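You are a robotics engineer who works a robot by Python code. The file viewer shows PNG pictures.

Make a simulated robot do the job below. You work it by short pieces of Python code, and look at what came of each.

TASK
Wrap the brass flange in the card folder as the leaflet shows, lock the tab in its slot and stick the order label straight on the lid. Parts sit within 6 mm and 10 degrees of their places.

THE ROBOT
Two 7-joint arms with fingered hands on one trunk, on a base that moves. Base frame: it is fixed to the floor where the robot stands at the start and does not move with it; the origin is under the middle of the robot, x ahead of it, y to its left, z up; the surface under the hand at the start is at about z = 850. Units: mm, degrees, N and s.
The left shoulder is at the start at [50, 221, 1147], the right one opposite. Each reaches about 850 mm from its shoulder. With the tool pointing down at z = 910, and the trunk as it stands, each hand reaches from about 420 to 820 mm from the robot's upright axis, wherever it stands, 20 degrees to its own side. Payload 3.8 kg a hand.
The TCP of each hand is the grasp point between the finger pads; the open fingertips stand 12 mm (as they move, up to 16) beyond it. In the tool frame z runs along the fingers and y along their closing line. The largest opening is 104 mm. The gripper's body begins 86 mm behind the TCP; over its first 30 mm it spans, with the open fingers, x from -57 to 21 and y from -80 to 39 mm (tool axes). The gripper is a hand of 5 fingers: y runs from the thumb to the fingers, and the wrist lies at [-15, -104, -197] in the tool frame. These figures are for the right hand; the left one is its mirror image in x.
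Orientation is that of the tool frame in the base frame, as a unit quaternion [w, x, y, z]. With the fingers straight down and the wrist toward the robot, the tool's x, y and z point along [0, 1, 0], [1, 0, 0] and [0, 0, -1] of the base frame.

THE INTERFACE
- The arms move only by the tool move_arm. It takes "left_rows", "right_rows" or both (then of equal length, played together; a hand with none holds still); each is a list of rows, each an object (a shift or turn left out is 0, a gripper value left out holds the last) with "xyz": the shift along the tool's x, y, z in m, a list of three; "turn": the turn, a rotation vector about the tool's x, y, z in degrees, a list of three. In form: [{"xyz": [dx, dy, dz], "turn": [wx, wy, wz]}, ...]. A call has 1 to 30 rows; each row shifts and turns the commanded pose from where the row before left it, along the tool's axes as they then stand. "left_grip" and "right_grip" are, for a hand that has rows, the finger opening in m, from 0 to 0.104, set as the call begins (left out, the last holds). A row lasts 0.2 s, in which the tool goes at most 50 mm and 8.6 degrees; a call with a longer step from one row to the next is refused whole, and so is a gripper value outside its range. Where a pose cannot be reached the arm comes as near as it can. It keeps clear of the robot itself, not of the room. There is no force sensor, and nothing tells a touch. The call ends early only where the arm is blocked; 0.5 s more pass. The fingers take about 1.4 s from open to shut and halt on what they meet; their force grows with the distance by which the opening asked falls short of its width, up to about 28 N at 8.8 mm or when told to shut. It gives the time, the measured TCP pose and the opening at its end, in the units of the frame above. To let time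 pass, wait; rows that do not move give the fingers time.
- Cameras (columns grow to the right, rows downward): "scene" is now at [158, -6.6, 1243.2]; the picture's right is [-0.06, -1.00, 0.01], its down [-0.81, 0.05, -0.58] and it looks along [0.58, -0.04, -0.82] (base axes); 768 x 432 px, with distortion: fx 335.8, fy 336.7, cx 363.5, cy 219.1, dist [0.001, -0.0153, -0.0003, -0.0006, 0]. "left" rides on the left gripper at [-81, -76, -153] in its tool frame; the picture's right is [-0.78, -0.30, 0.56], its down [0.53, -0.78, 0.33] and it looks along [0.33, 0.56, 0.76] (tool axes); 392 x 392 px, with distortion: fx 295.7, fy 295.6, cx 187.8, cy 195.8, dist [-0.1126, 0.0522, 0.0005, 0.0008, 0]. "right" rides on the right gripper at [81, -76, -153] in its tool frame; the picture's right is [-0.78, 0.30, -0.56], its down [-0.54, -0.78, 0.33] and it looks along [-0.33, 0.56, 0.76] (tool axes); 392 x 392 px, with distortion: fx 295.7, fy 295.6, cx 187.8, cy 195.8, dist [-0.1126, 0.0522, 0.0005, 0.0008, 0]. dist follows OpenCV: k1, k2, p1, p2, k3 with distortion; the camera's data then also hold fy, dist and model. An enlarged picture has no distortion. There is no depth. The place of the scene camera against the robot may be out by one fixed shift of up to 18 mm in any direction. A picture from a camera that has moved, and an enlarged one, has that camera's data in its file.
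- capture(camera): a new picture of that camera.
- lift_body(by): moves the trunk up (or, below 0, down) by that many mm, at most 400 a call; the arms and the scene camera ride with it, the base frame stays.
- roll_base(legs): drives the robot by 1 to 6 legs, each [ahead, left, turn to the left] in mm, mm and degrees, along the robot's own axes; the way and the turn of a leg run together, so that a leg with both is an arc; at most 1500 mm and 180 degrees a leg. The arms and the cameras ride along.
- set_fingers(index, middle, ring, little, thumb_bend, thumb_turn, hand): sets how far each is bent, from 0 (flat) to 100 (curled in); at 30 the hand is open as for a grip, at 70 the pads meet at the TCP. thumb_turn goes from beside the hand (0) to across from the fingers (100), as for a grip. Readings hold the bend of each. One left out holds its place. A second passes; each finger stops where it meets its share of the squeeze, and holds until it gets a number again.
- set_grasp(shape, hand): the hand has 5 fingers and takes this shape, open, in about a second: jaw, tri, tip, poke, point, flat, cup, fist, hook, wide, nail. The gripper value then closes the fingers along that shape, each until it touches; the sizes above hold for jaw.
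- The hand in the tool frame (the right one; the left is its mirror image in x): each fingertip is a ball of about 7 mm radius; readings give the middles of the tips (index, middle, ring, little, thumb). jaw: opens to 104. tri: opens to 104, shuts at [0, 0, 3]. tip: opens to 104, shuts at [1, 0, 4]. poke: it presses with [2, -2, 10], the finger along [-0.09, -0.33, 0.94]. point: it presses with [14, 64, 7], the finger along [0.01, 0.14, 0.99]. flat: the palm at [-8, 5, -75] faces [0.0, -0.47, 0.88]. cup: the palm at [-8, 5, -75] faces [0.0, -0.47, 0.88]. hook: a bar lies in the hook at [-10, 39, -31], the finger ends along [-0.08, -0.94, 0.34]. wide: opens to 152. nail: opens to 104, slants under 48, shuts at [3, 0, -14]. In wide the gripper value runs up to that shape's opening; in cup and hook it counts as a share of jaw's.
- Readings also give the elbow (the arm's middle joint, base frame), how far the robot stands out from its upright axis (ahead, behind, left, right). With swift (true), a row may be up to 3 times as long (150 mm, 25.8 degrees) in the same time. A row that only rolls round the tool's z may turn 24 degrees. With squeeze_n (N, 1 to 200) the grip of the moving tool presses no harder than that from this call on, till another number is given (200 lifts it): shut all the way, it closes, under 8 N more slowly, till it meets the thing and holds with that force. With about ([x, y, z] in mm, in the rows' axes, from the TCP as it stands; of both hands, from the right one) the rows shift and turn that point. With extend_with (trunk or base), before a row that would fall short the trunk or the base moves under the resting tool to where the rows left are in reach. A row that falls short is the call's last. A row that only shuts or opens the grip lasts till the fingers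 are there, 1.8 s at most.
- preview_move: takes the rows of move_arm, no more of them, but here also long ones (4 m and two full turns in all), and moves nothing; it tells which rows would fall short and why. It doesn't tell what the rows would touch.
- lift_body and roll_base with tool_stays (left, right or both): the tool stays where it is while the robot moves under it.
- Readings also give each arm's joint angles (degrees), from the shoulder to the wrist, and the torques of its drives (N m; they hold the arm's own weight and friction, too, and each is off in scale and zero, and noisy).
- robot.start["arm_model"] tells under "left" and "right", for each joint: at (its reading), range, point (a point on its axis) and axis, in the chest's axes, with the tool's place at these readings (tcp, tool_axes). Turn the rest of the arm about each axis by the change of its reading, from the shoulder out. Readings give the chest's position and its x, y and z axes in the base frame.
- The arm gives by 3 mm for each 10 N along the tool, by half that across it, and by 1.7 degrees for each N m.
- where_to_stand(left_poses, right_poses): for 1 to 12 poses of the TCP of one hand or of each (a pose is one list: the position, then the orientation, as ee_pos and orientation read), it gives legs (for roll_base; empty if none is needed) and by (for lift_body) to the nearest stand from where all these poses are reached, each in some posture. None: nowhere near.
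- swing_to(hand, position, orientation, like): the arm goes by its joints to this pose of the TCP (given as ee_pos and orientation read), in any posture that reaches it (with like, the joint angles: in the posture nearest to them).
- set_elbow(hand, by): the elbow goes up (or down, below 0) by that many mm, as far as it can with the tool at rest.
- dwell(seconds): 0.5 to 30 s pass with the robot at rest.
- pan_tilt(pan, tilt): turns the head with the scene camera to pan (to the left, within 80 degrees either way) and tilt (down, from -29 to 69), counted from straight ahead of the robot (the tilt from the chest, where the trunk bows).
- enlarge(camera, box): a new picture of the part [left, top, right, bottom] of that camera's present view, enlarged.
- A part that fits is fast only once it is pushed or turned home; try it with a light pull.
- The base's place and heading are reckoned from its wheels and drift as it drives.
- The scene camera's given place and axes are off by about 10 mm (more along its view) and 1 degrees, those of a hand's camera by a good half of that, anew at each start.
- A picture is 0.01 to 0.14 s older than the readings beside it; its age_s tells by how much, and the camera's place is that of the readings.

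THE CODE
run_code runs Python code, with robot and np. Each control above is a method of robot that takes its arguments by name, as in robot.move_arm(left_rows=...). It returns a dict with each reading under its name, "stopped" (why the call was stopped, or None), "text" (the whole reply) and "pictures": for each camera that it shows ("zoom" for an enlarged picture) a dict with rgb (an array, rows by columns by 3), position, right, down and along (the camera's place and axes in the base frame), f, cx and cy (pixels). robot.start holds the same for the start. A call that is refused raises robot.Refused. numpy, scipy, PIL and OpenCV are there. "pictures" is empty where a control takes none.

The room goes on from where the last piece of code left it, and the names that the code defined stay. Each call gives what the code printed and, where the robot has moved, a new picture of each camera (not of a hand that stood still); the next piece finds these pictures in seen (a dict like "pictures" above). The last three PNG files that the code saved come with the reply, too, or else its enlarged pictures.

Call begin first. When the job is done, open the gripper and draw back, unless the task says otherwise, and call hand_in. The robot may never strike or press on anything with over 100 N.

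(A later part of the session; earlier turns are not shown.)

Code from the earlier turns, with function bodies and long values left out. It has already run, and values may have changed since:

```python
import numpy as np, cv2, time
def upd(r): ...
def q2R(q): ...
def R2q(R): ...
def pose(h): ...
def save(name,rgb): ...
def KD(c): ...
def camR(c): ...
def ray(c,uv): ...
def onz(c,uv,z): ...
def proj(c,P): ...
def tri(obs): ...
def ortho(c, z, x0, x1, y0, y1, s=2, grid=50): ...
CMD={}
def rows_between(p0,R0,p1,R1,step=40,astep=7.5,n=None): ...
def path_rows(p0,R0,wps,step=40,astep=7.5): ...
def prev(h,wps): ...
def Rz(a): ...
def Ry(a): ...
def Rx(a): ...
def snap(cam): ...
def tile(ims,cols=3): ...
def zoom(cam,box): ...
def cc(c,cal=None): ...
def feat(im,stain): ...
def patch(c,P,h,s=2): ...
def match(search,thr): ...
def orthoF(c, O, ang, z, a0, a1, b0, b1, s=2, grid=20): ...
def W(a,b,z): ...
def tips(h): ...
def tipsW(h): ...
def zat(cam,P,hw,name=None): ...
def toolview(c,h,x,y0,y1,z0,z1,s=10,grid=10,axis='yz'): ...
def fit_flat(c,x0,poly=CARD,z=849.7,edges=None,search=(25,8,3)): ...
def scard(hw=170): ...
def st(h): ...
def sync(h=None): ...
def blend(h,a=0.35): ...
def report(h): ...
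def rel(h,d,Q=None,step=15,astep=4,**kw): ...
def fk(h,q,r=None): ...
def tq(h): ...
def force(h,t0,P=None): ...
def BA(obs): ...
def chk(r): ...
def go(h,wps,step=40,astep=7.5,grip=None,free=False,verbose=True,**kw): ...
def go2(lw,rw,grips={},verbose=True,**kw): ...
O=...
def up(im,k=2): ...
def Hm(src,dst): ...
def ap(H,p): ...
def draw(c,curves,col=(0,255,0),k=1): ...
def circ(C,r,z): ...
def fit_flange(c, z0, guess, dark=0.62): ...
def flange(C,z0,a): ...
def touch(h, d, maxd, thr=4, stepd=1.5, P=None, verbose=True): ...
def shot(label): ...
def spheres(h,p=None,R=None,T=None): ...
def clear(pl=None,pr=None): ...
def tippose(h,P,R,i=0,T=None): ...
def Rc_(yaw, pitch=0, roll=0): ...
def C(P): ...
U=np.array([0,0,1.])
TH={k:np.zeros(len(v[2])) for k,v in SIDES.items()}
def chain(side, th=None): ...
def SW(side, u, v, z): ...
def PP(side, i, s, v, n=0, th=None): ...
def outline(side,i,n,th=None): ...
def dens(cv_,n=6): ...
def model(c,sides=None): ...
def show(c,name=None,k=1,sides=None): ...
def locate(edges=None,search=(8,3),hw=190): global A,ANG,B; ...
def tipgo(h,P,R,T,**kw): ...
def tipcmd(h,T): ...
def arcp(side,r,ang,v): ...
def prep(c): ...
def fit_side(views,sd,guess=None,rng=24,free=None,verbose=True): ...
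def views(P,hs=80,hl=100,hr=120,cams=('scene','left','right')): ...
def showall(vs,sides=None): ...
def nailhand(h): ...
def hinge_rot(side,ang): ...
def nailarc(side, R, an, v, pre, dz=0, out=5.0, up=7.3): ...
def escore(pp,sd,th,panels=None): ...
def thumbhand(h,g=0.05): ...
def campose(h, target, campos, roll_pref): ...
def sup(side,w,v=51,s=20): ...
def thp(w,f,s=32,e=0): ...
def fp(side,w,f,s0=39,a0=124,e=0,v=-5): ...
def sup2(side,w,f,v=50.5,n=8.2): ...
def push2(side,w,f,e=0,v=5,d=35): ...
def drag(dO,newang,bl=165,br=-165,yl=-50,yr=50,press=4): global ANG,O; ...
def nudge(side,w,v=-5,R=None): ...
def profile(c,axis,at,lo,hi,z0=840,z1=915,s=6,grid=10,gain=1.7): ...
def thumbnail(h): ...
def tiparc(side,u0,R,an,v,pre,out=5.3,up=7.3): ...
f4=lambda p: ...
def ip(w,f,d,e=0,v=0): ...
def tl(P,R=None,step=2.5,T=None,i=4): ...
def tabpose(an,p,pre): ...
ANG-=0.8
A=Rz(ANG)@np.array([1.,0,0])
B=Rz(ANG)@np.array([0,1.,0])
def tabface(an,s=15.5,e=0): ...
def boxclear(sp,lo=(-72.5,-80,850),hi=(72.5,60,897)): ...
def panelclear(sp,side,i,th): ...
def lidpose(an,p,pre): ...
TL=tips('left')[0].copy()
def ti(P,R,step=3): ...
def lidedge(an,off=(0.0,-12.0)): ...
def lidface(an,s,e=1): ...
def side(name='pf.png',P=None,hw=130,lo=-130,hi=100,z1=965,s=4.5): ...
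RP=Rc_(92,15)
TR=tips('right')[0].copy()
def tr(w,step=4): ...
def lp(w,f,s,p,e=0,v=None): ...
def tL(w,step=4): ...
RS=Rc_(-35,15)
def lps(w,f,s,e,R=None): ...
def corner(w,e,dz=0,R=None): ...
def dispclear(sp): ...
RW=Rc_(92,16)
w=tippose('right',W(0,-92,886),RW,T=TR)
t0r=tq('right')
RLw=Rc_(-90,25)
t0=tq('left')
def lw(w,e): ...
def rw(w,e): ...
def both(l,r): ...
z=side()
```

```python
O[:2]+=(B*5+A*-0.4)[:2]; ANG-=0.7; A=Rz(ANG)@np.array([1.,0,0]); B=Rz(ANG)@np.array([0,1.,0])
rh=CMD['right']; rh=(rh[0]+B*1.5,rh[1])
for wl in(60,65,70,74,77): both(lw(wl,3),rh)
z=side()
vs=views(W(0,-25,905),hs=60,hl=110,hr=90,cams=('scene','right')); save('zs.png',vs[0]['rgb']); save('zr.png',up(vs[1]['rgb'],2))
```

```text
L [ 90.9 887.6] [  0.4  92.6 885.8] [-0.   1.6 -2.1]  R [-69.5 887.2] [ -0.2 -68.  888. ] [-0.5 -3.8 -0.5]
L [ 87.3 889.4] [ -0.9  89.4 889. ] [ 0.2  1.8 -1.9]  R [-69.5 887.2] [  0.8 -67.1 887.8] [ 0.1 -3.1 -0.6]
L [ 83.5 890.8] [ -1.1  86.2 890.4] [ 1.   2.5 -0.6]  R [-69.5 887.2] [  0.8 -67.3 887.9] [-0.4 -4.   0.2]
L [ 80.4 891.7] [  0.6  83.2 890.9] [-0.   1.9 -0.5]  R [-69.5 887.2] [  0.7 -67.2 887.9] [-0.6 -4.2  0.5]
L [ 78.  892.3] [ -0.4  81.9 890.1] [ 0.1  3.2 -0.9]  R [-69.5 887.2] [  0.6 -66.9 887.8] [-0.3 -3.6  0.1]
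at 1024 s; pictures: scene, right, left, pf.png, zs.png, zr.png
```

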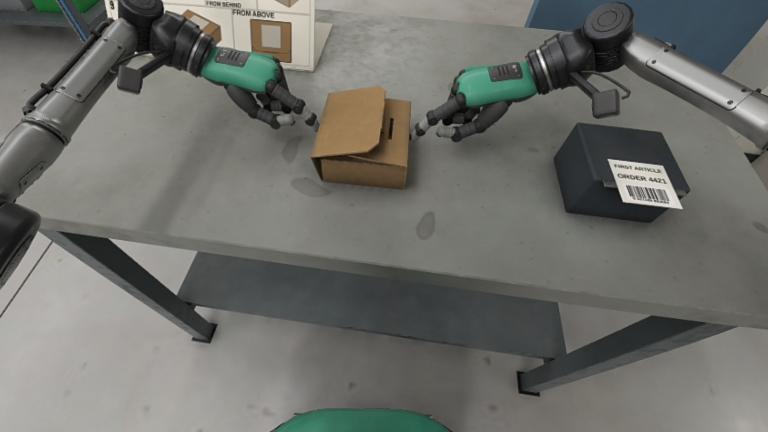

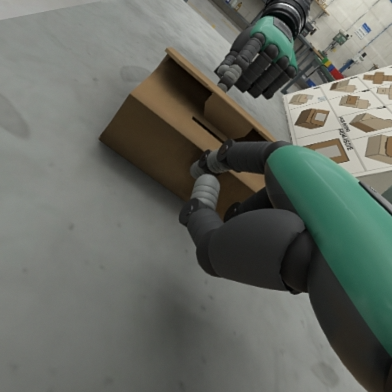

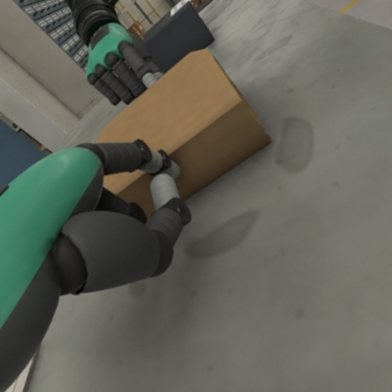

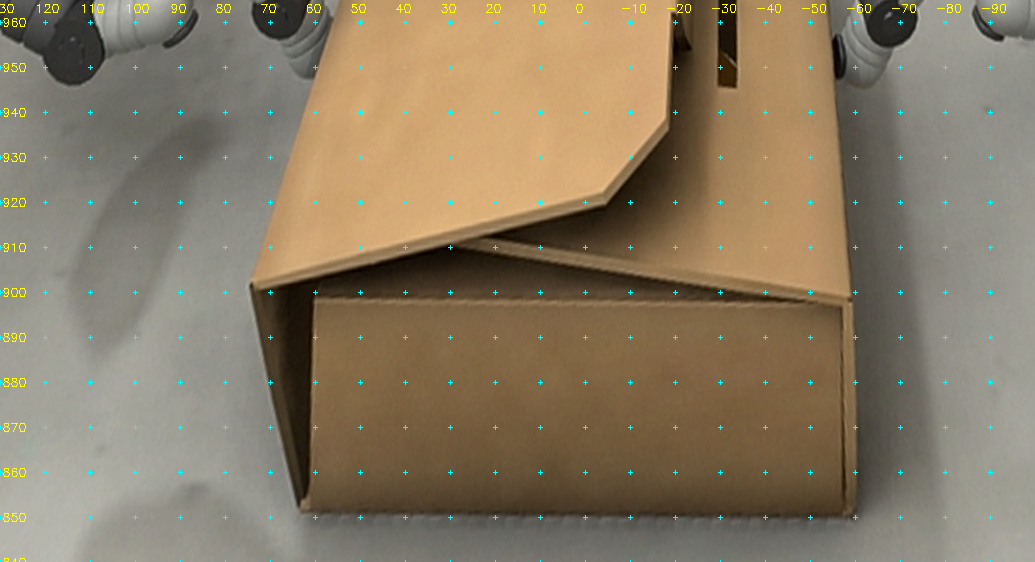

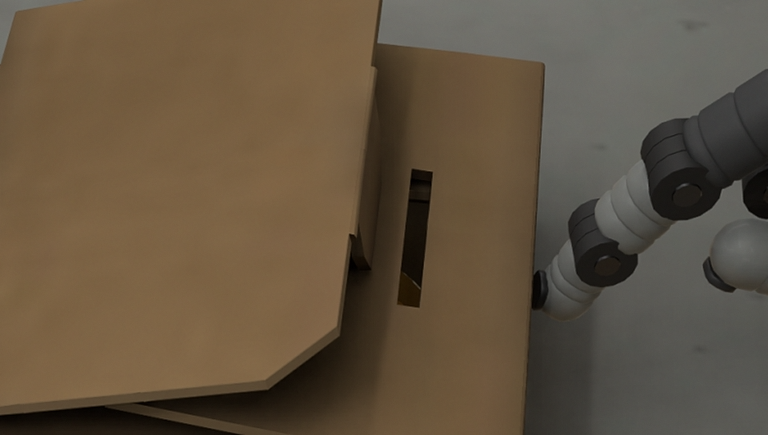

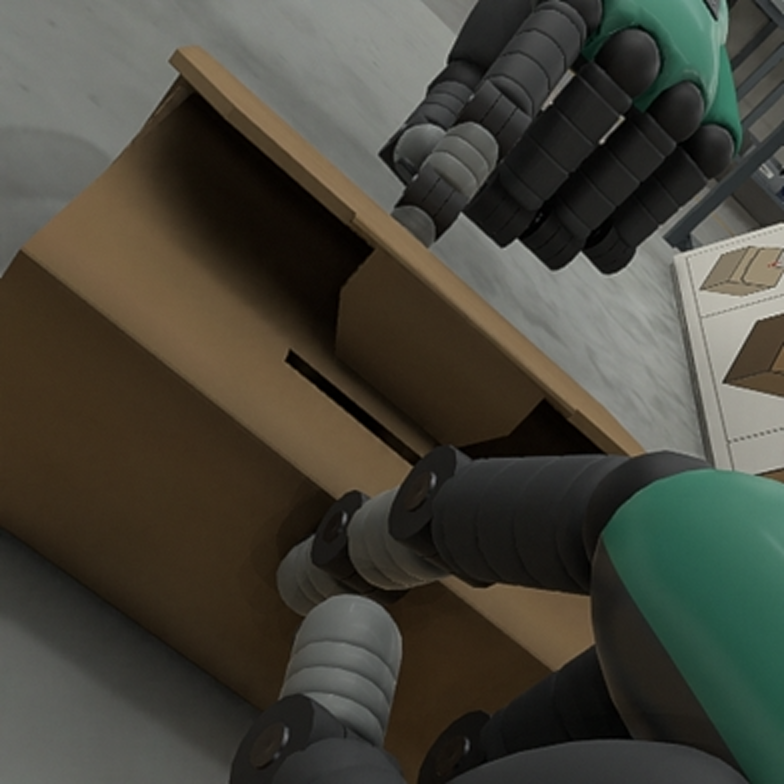

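```python
ims=[]
for wl in(80,83,86):
    both(lw(wl,3),rh); ims.append(zat('right',W(0,-25,905),70)['rgb'])
save('zr.png',tile(ims,3))
z=side()
save('zs.png',zat('scene',W(0,-25,905),60)['rgb'])
```

```text
L [ 75.5 892.7] [ -0.4  78.2 891.2] [0.7 3.3 0.1]  R [-69.5 887.2] [  0.7 -66.9 887.9] [ 0.  -3.4  0.3]
L [ 73.1 892.9] [ -0.2  76.1 890.9] [ 0.6  3.3 -0.5]  R [-69.5 887.2] [  0.7 -66.5 887.6] [-0.3 -3.5  0.6]
L [ 70.6 893.1] [ -0.3  73.4 893. ] [0.9 3.8 0.1]  R [-69.5 887.2] [  0.7 -66.6 887.6] [-0.5 -3.5  0.8]
at 1026 s; pictures: scene, left, zr.png, pf.png, zs.png
```

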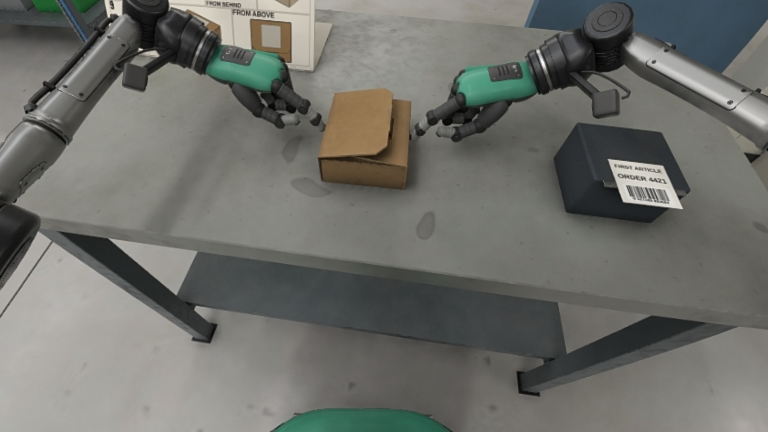

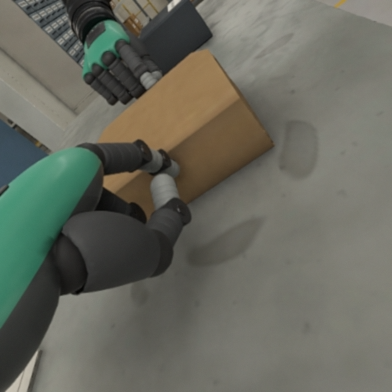

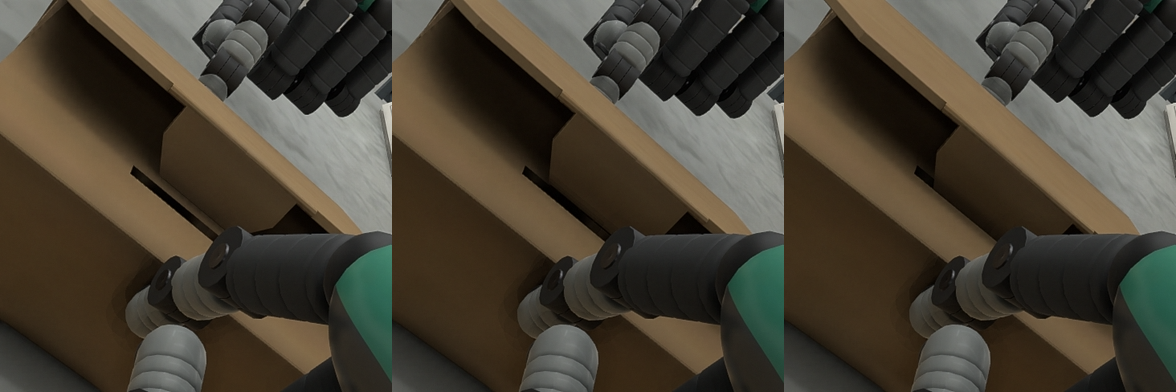

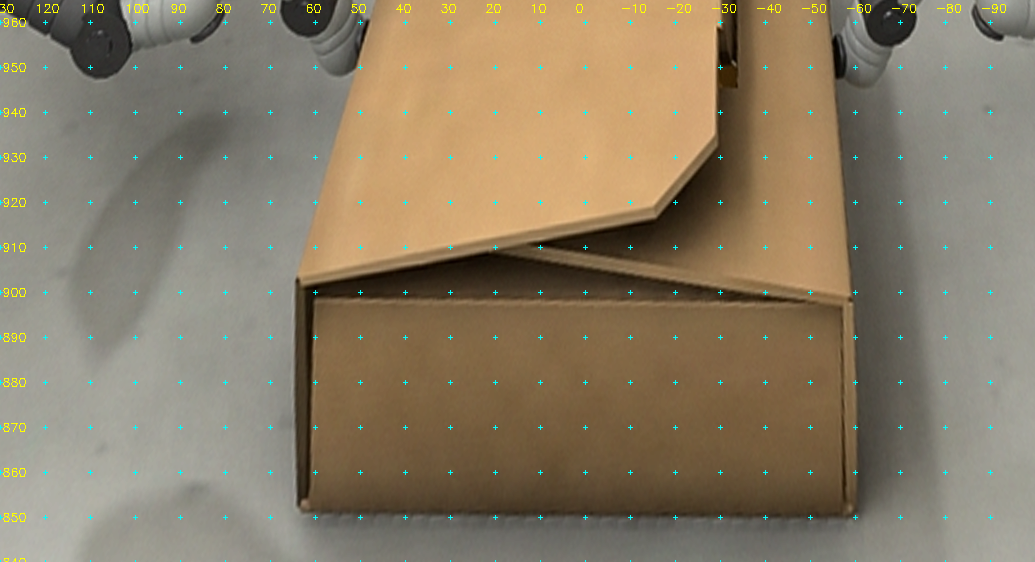

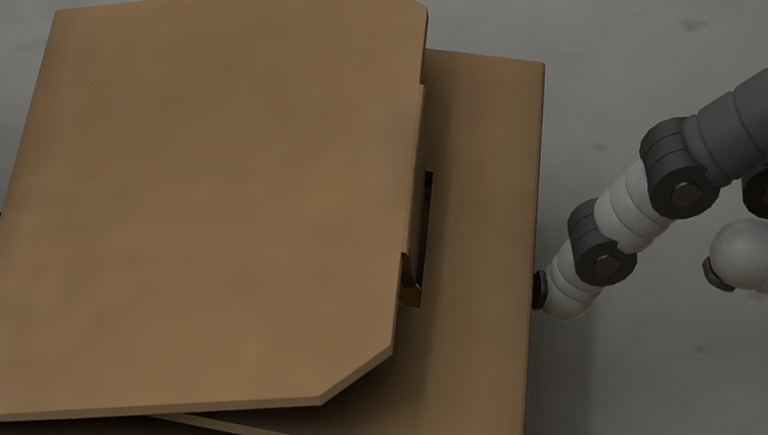

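```python
O[:2]+=(B*1.6+A*1.1)[:2]
upd(robot.dwell(seconds=25))
def lc(b,z,p): return tippose('left',W(0,b,z),Rc_(-90,p),T=TL)
for b,z_,p in[(68,897,17),(67,901,15),(65.5,904.5,13),(63.5,906,11),(61.5,906.3,9)]: both(lc(b,z_,p),rh)
z=side()
save('zr.png',up(zat('right',W(0,-25,905),80)['rgb'],2))
```

```text
L [ 68. 897.] [ -0.   71.6 896.5] [-0.2  2.5 -0.6]  R [-71.1 887.2] [ -0.2 -68.5 888.3] [ 0.2 -2.6 -0. ]
L [ 67. 901.] [  0.   70.3 899.4] [-0.1  2.3 -1.3]  R [-71.1 887.2] [ -0.6 -69.2 886.7] [ 0.2 -2.2 -0.2]
L [ 65.5 904.5] [ -1.6  68.6 904.2] [-0.4  2.5 -1.8]  R [-71.1 887.2] [ -0.6 -69.3 886.6] [ 0.1 -2.8  0.1]
L [ 63.5 906. ] [ -1.4  69.9 904.4] [-0.5  3.5 -0.9]  R [-71.1 887.2] [ -0.7 -69.5 886.6] [-0.1 -3.3  0. ]
L [ 61.5 906.3] [ -0.6  69.7 904.8] [-0.4  5.3  0.1]  R [-71.1 887.2] [ -1.3 -70.2 887.7] [ 0.  -4.4 -0.2]
at 1055 s; pictures: scene, right, left, pf.png, zr.png
```

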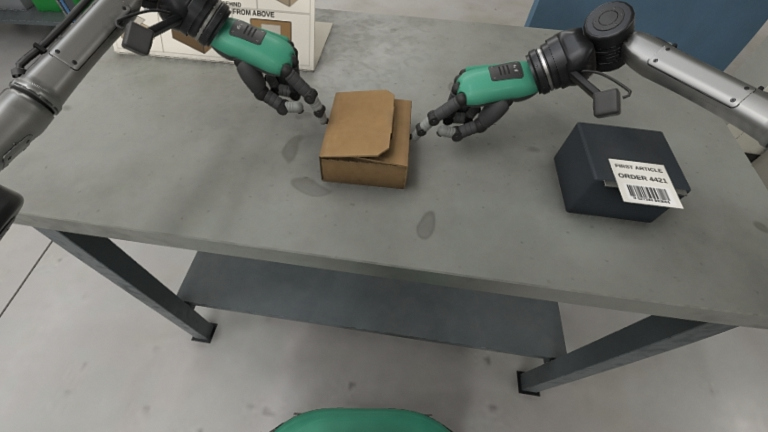

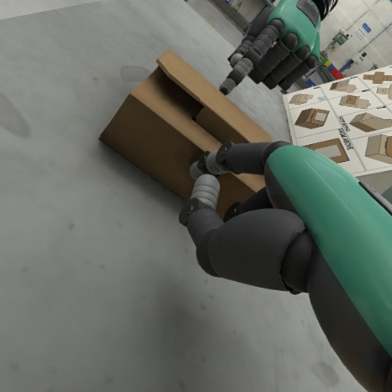

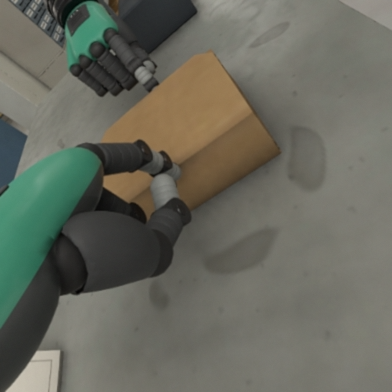

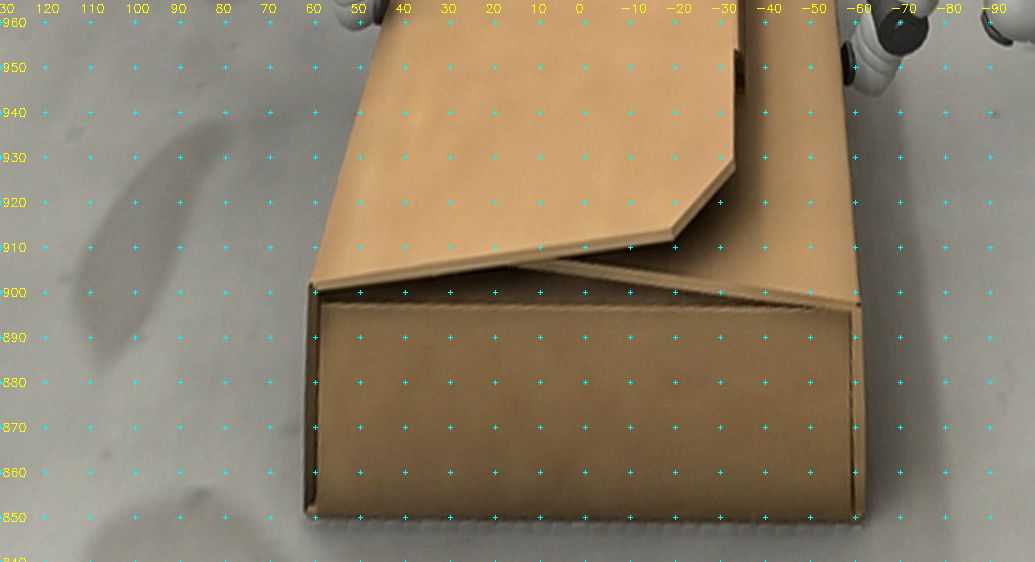

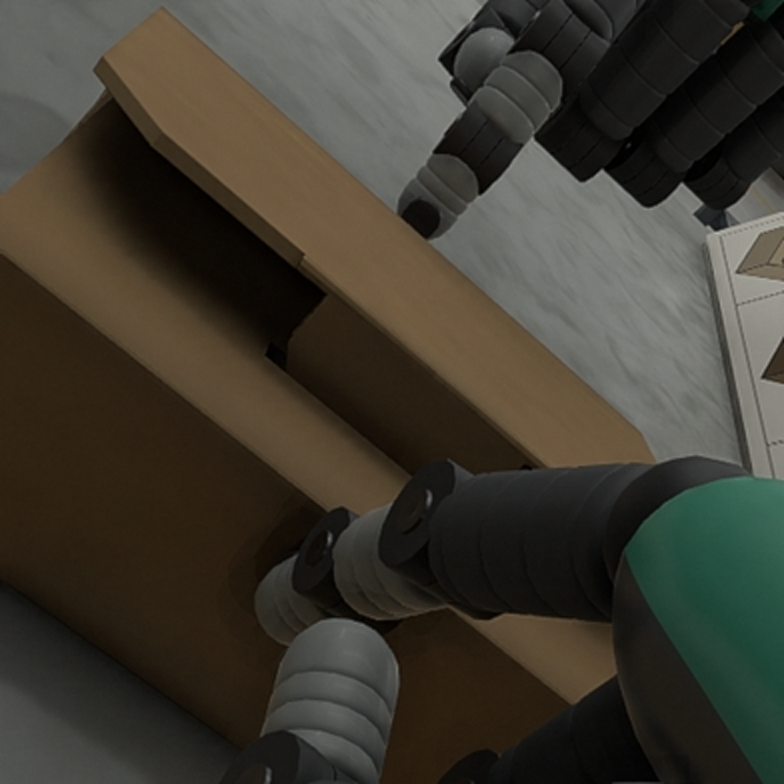

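```python
for b,z_ in[(61,907.5),(60.5,908.5),(60,909.5),(59.5,910.5),(59,911.5)]:
    both(lc(b,z_,9),rh)
    if C(tipsW('left')[0])[1]<65: break
z=side()
save('zr.png',up(zat('right',W(0,-25,905),80)['rgb'],2))
```

```text
L [ 61.  907.5] [  0.7  67.9 903.8] [ 0.3  6.2 -2.3]  R [-71.1 887.2] [ -1.2 -70.6 888.2] [-0.4 -6.2  1.2]
L [ 60.5 908.5] [  0.4  66.5 905.6] [ 0.   6.2 -3.8]  R [-71.1 887.2] [ -1.4 -73.4 889. ] [-0.6 -7.4  0.8]
L [ 60.  909.5] [  0.2  65.2 907.5] [ 1.   7.4 -3.6]  R [-71.1 887.2] [ -1.3 -73.3 888. ] [-1.  -8.8  1.1]
L [ 59.5 910.5] [  0.   64.9 907.8] [ 1.   7.3 -4. ]  R [-71.1 887.2] [ -0.9 -72.9 888.8] [ -1.8 -10.    1.3]
at 1057 s; pictures: scene, right, pf.png, zr.png
```

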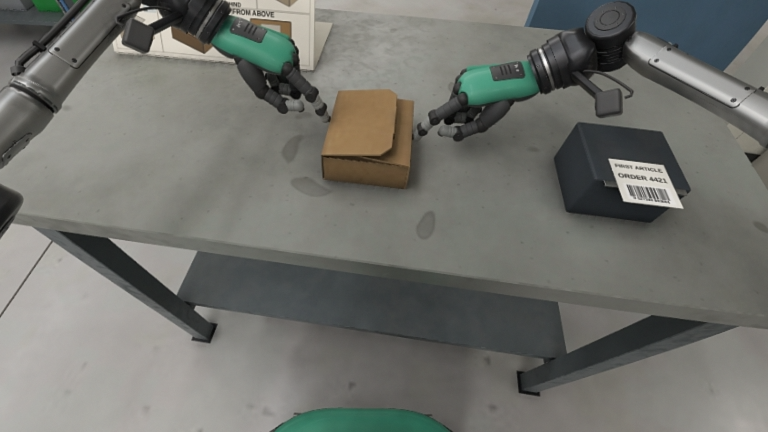

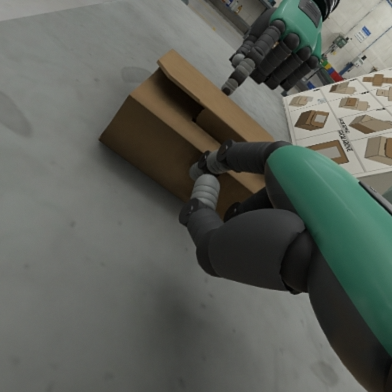

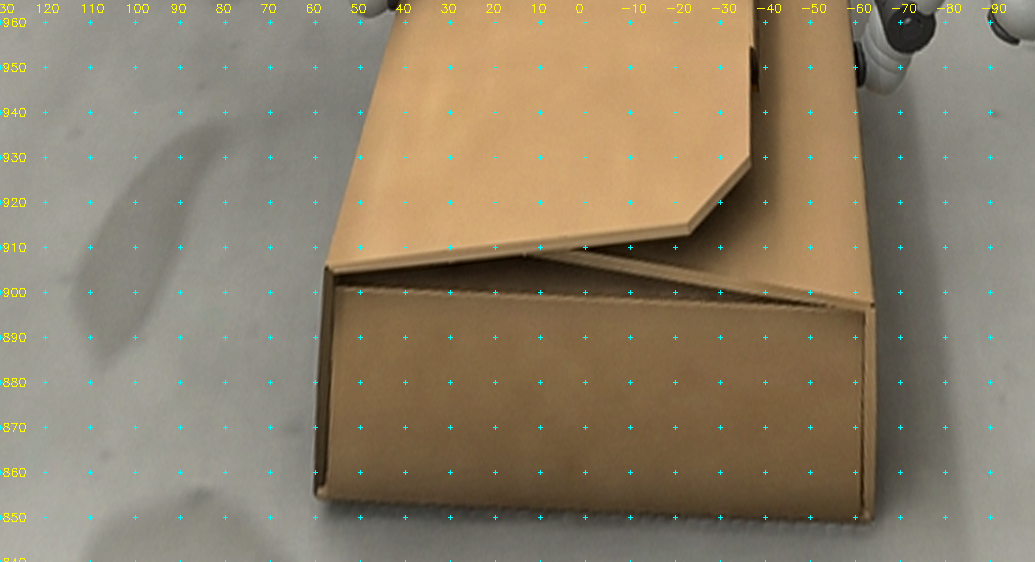

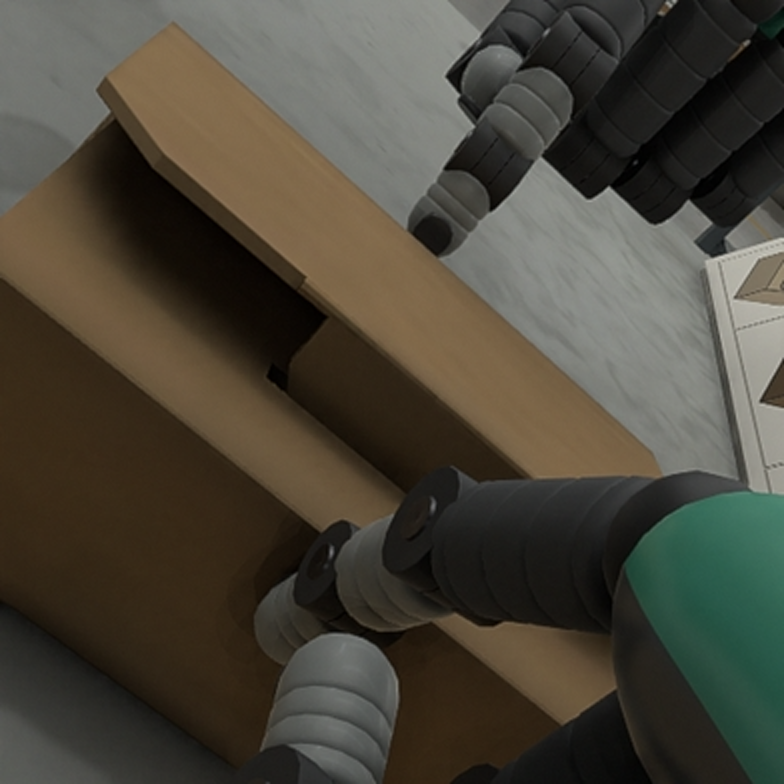

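```python
for b,z_ in[(61,907),(63,904.5)]: both(lc(b,z_,9),rh)
def roll(p,fh=5,fv=None):
    ph=np.radians(20+9-p); fv=np.interp(np.degrees(ph),[20,75],[0,4.5]) if fv is None else fv
    return lc(60.5+8.3*np.cos(ph)-fh,901.8+8.3*np.sin(ph)-fv,p)
ws=[roll(p) for p in(2,-5,-12,-19,-26,-33,-40,-45)]
print(prev('left',ws)['text']); print([clear(w,None)[0] for w in ws])
```

```text
L [ 61. 907.] [  1.   66.9 905.7] [ 0.9  8.8 -3.1]  R [-71.1 887.2] [ -2.1 -71.9 887.8] [-1.1 -9.2  0.4]
L [ 63.  904.5] [ -0.1  66.6 904.3] [ 1.1  8.  -2. ]  R [-71.1 887.2] [ -2.  -72.  887.8] [-1.  -8.9  0.2]
every row is in reach
left fingertips at the last pose, as now bent (base frame): [[480.0, -44.0, 905.0], [505.0, -36.0, 996.0], [520.0, -40.0, 1002.0], [531.0, -44.0, 1005.0], [477.0, -38.0, 948.0]]
[np.float64(120.0), np.float64(119.4), np.float64(118.8), np.float64(118.0), np.float64(117.2), np.float64(116.3), np.float64(114.1), np.float64(110.7)]
at 1058 s; pictures: scene, left
```

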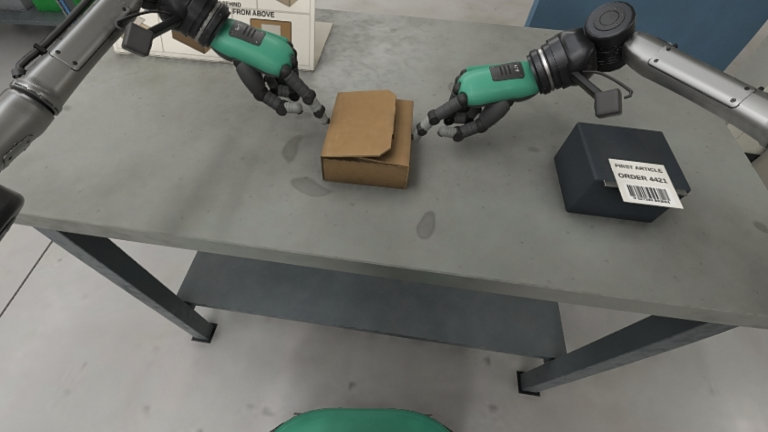

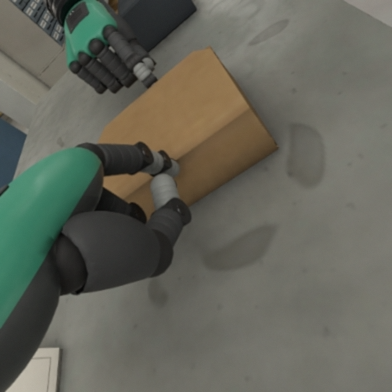

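```python
for p in(5,-2,-9,-16,-23,-30,-37,-44): both(roll(p,2.5),rh)
z=side()
save('zr.png',up(zat('right',W(0,0,905),110)['rgb'],2))
```

```text
L [ 65.6 904.8] [ -1.3  65.3 906. ] [ 0.2  5.4 -2.7]  R [-71.1 887.2] [  0.5 -72.  887.9] [-1.2 -8.5 -0.2]
L [ 65.1 905.2] [ -0.5  65.8 907.1] [-0.7  4.2 -2.3]  R [-71.1 887.2] [  0.4 -70.9 888.1] [-0.7 -8.1 -0.7]
L [ 64.5 905.4] [  0.1  65.1 906.7] [-2.   2.9  0.7]  R [-71.1 887.2] [ -1.4 -71.5 887.2] [-0.1 -8.1 -0.9]
L [ 63.9 905.6] [ -0.   64.9 907.7] [-0.9  3.4  2.1]  R [-71.1 887.2] [ -1.2 -71.4 888.4] [ 0.2 -7.3 -1.3]
L [ 63.1 905.7] [ -0.9  66.3 908.5] [-2.2  0.8  0.3]  R [-71.1 887.2] [ -1.2 -71.1 888.6] [ 0.  -7.2 -1.1]
L [ 62.3 905.7] [ -0.6  64.7 908.7] [-2.   1.1  0.7]  R [-71.1 887.2] [ -1.2 -69.9 887.2] [ 0.3 -5.3 -1.8]
L [ 61.4 905.6] [ -0.8  62.5 908.5] [-2.   0.8  0.8]  R [-71.1 887.2] [ -1.5 -69.6 887.6] [ 0.1 -5.3 -1.4]
L [ 60.4 905.4] [ -0.2  64.  908.3] [-1.5  0.2  2.1]  R [-71.1 887.2] [ -0.8 -71.  886. ] [ 0.4 -5.5 -0.9]
at 1064 s; pictures: scene, right, left, pf.png, zr.png
```

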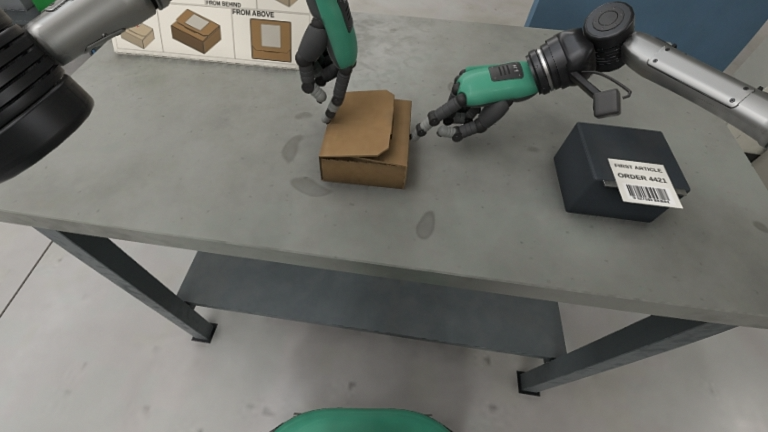

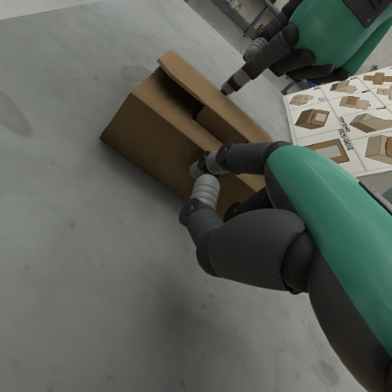

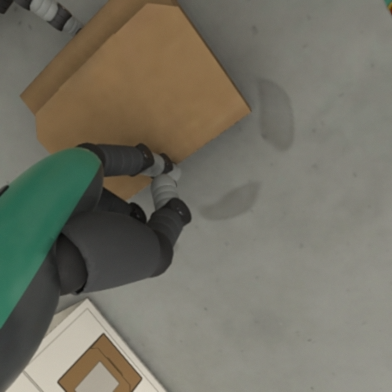

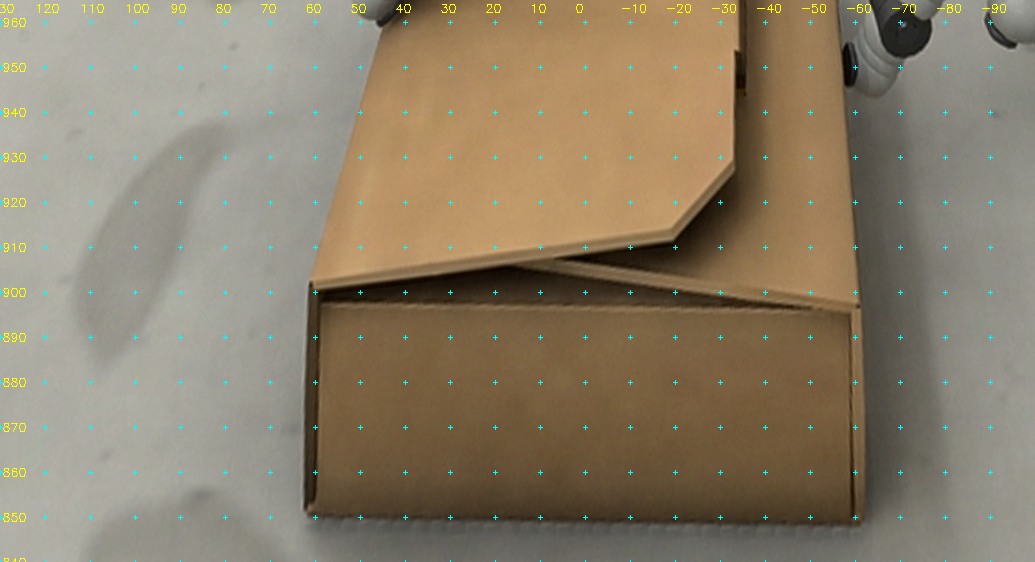

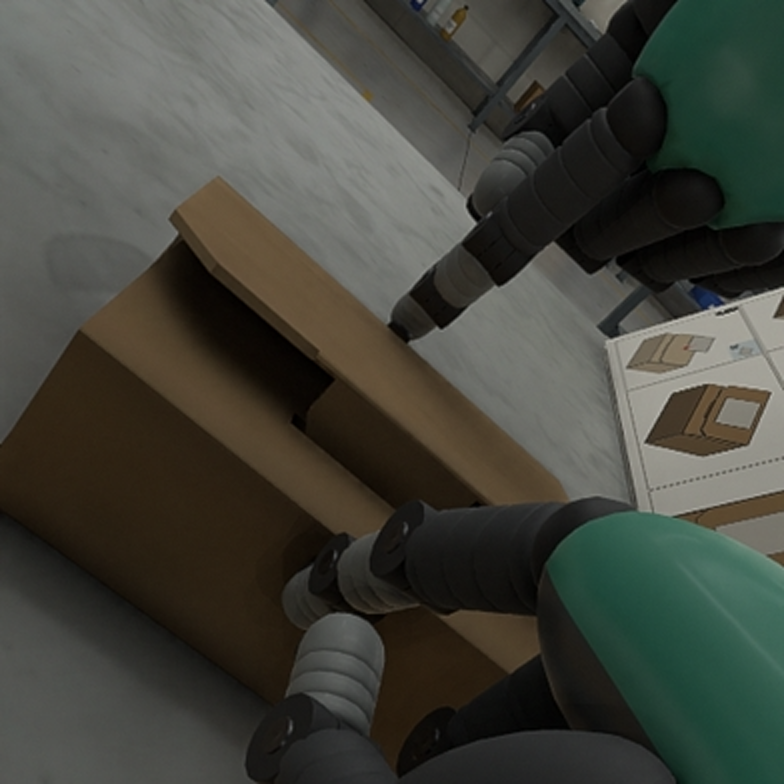

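```python
for b,z_ in[(57.5,906),(54.5,906.3),(51,906.3),(47,906),(43,905.5)]:
    both(lc(b,z_,-44),rh)
    if abs(force('right',t0r,tipsW('right')[0])[1])>11: break
z=side()
save('zr.png',up(zat('right',W(0,0,905),110)['rgb'],2))
```

```text
L [ 57.5 906. ] [ -1.7  61.2 908.7] [-1.   2.5  2. ]  R [-71.1 887.2] [ -0.4 -68.9 887.7] [-0.5 -5.4 -0.1]
L [ 54.5 906.3] [ -0.3  63.3 910. ] [-2.   4.   1.7]  R [-71.1 887.2] [ -0.5 -68.9 887.9] [ 0.4 -4.7 -0.9]
L [ 51.  906.3] [  1.1  60.6 909.2] [-2.7  5.1  1.5]  R [-71.1 887.2] [ -1.2 -69.4 888.7] [ 0.1 -5.6  0.1]
L [ 47. 906.] [  0.3  48.5 911.5] [-1.9  3.1 10.8]  R [-71.1 887.2] [ -0.9 -68.8 888.5] [ 0.2 -4.7 -0.1]
L [ 43.  905.5] [  2.   43.2 911. ] [-0.9  2.6 14.1]  R [-71.1 887.2] [ -0.9 -68.6 888.7] [ 0.5 -5.2 -0.5]
at 1068 s; pictures: scene, left, pf.png, zr.png
```

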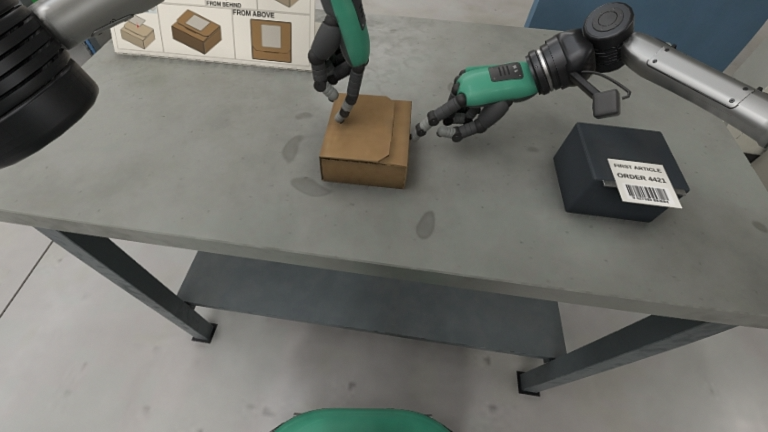

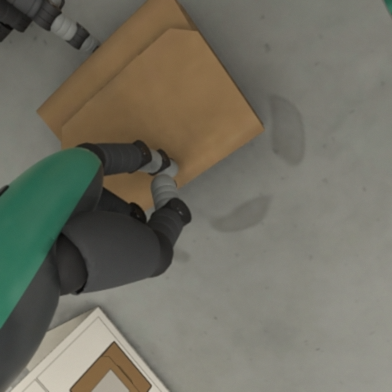

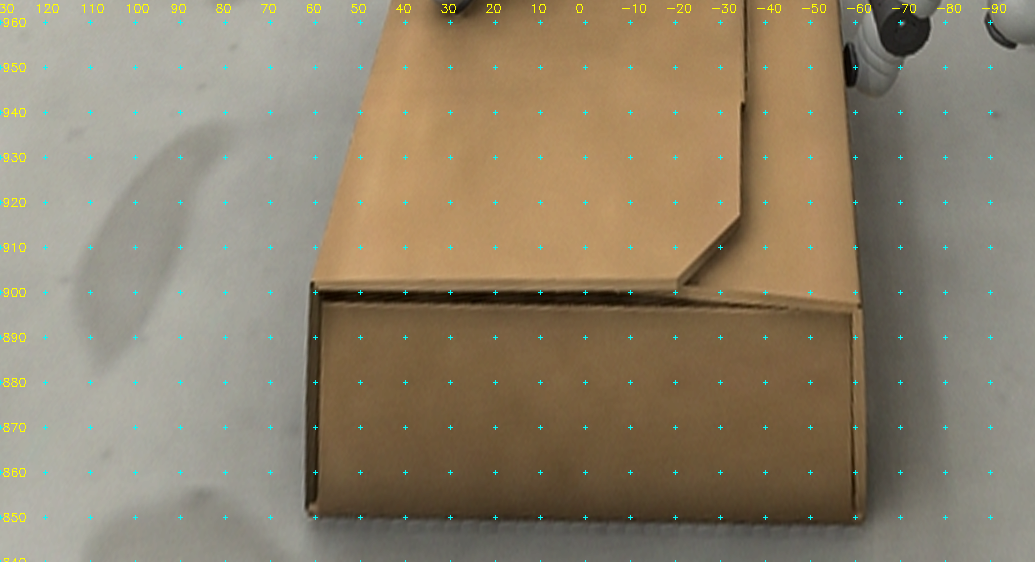

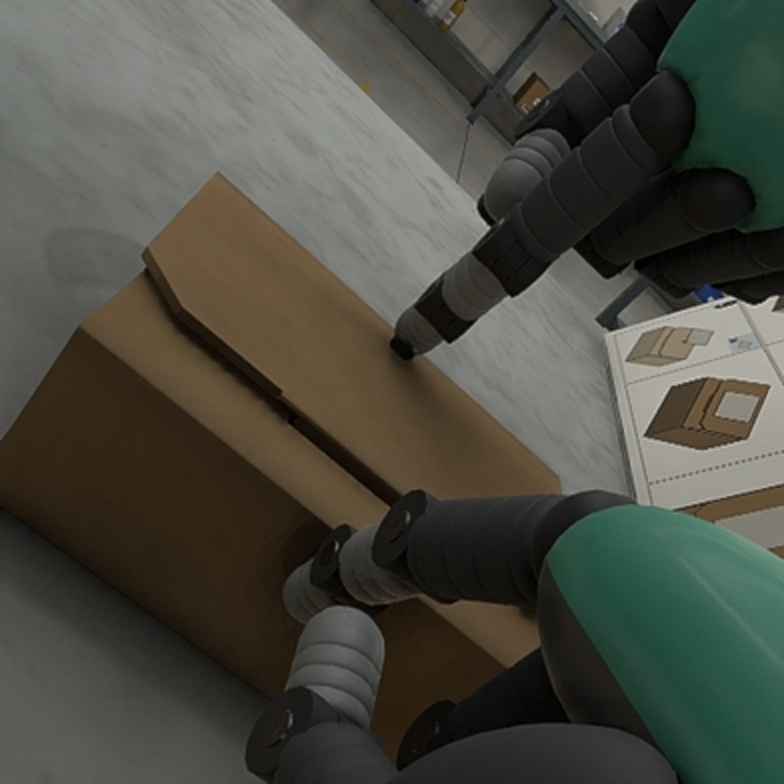

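```python
RP=Rc_(92,18)
wps=[tippose('right',W(0,-76,888),RW,T=TR),tippose('right',W(0,-82,918),RP,T=TR),tippose('right',W(0,-27,922),RP,T=TR),tippose('right',W(0,-27,913),RP,T=TR)]
print([clear(None,w)[0] for w in wps])
go('right',wps[:1],step=2.5,verbose=False)
z1=side(None)
go('right',wps[1:],step=10,free=True); t0r=tq('right')
for z_ in(909,906,903,900,897,894): tr(tippose('right',W(0,-27,z_),RP,T=TR),step=3)
z2=side(None)
save('pf.png',np.vstack([profile(z,'a',-71.5,-80,80,z0=845,z1=935,s=5) for z in(z1,z2)]))
save('zs.png',zat('scene',W(0,-25,905),60)['rgb'])
```

```text
[np.float64(101.1), np.float64(95.8), np.float64(43.1), np.float64(46.7)]
right at [ 483.  -181.7  894.3] err [-0.7  1.4 -0.2] ang [-0.  -0.   0.2] q [73.8, 41.7, -71.4, 76.9, 122.3, -60.1, -68.9]
R [  0. -27. 909.] [ -1.3 -24.6 910. ] [0.2 0.1 0.5]
R [  0. -27. 906.] [ -0.5 -25.3 908.4] [ 0.3 -0.7  1.5]
R [  0. -27. 903.] [ -2.3 -24.7 907.9] [ 0.7 -0.6  2.9]
R [  0. -27. 900.] [ -1.8 -25.2 908.3] [ 0.4 -1.7  5.4]
R [  0. -27. 897.] [ -1.8 -24.4 906.1] [ 0.1 -1.7  8.4]
R [  0. -27. 894.] [ -2.  -24.7 907.1] [ 0.2 -2.  12. ]
at 1076 s; pictures: scene, right, left, pf.png, zs.png
```

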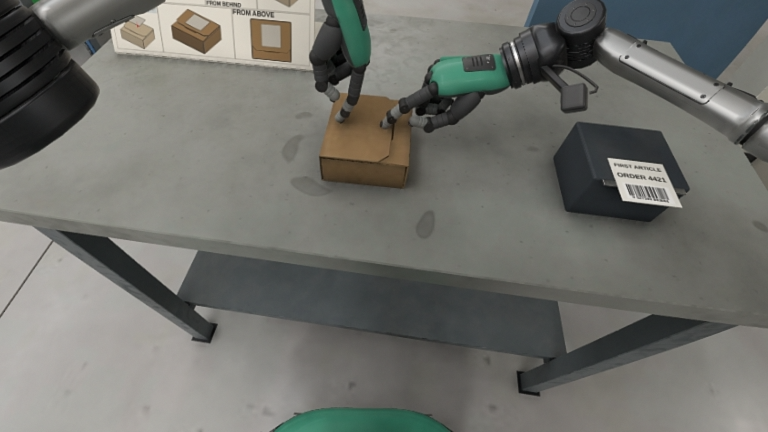

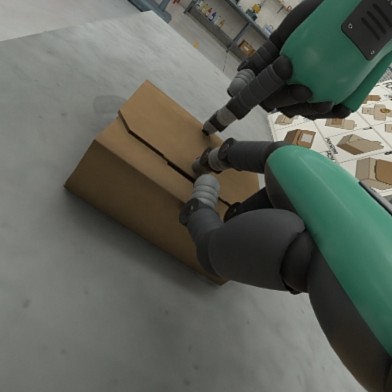

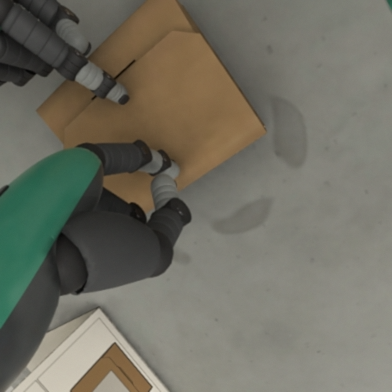

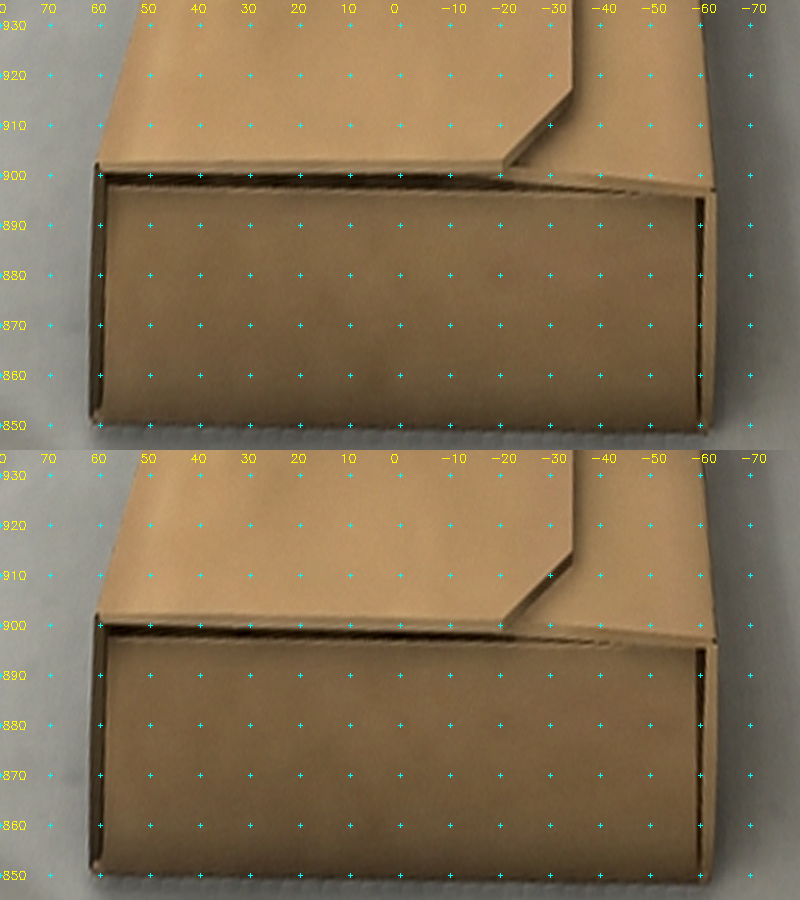

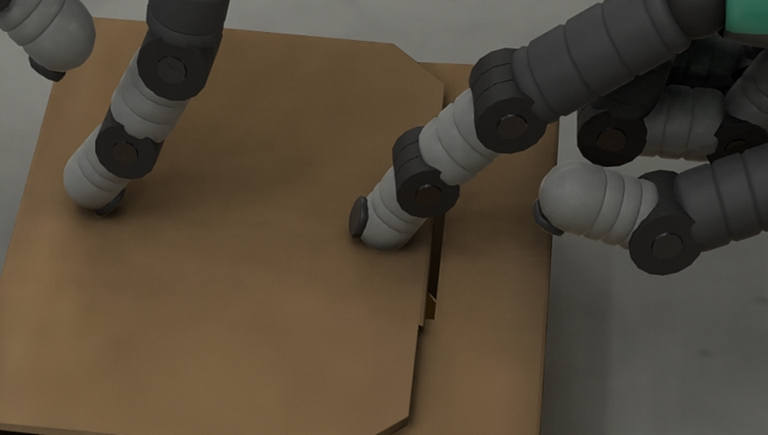

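```python
tr(tippose('right',W(0,-27,890),RP,T=TR),step=2)
upd(robot.dwell(seconds=30))
z1=side(None)
go('left',[lc(45,915,-44)],step=3,verbose=False); go('left',[lc(70,950,-35),lc(150,960,0)],step=15,astep=6,free=True)
upd(robot.dwell(seconds=20))
z2=side(None)
go('right',[tippose('right',W(0,-26,912),RP,T=TR)],step=3,verbose=False); go('right',[tippose('right',W(0,-50,950),RP,T=TR),tippose('right',W(0,-110,960),RP,T=TR)],step=15,free=True)
upd(robot.dwell(seconds=3))
z3=side(None)
save('pf.png',np.vstack([profile(z,'a',-71.5,-80,80,z0=845,z1=925,s=4.5) for z in(z1,z2,z3)]))
save('zs.png',zat('scene',W(0,-5,895),85)['rgb']); save('zr.png',up(zat('right',W(0,-20,895),90)['rgb'],2))
```

```text
R [  0. -27. 890.] [ -1.5 -23.3 906.2] [ 1.  -2.1 15.8]
left at [510.8 114.2 959.6] err [ 0.4  0.7 -0.5] ang [-0.1 -0.1  0. ] q [78.4, 36.1, -51.7, 59.5, 99.2, -95.6, -74.4]
right at [ 475.  -265.9  942.7] err [-0.6 -0.2  1.2] ang [-0.  -0.   0.3] q [74.9, 51.9, -66.3, 79.3, 126.3, -69.5, -70.9]
at 1139 s; pictures: scene, right, left, pf.png, zs.png, zr.png
```

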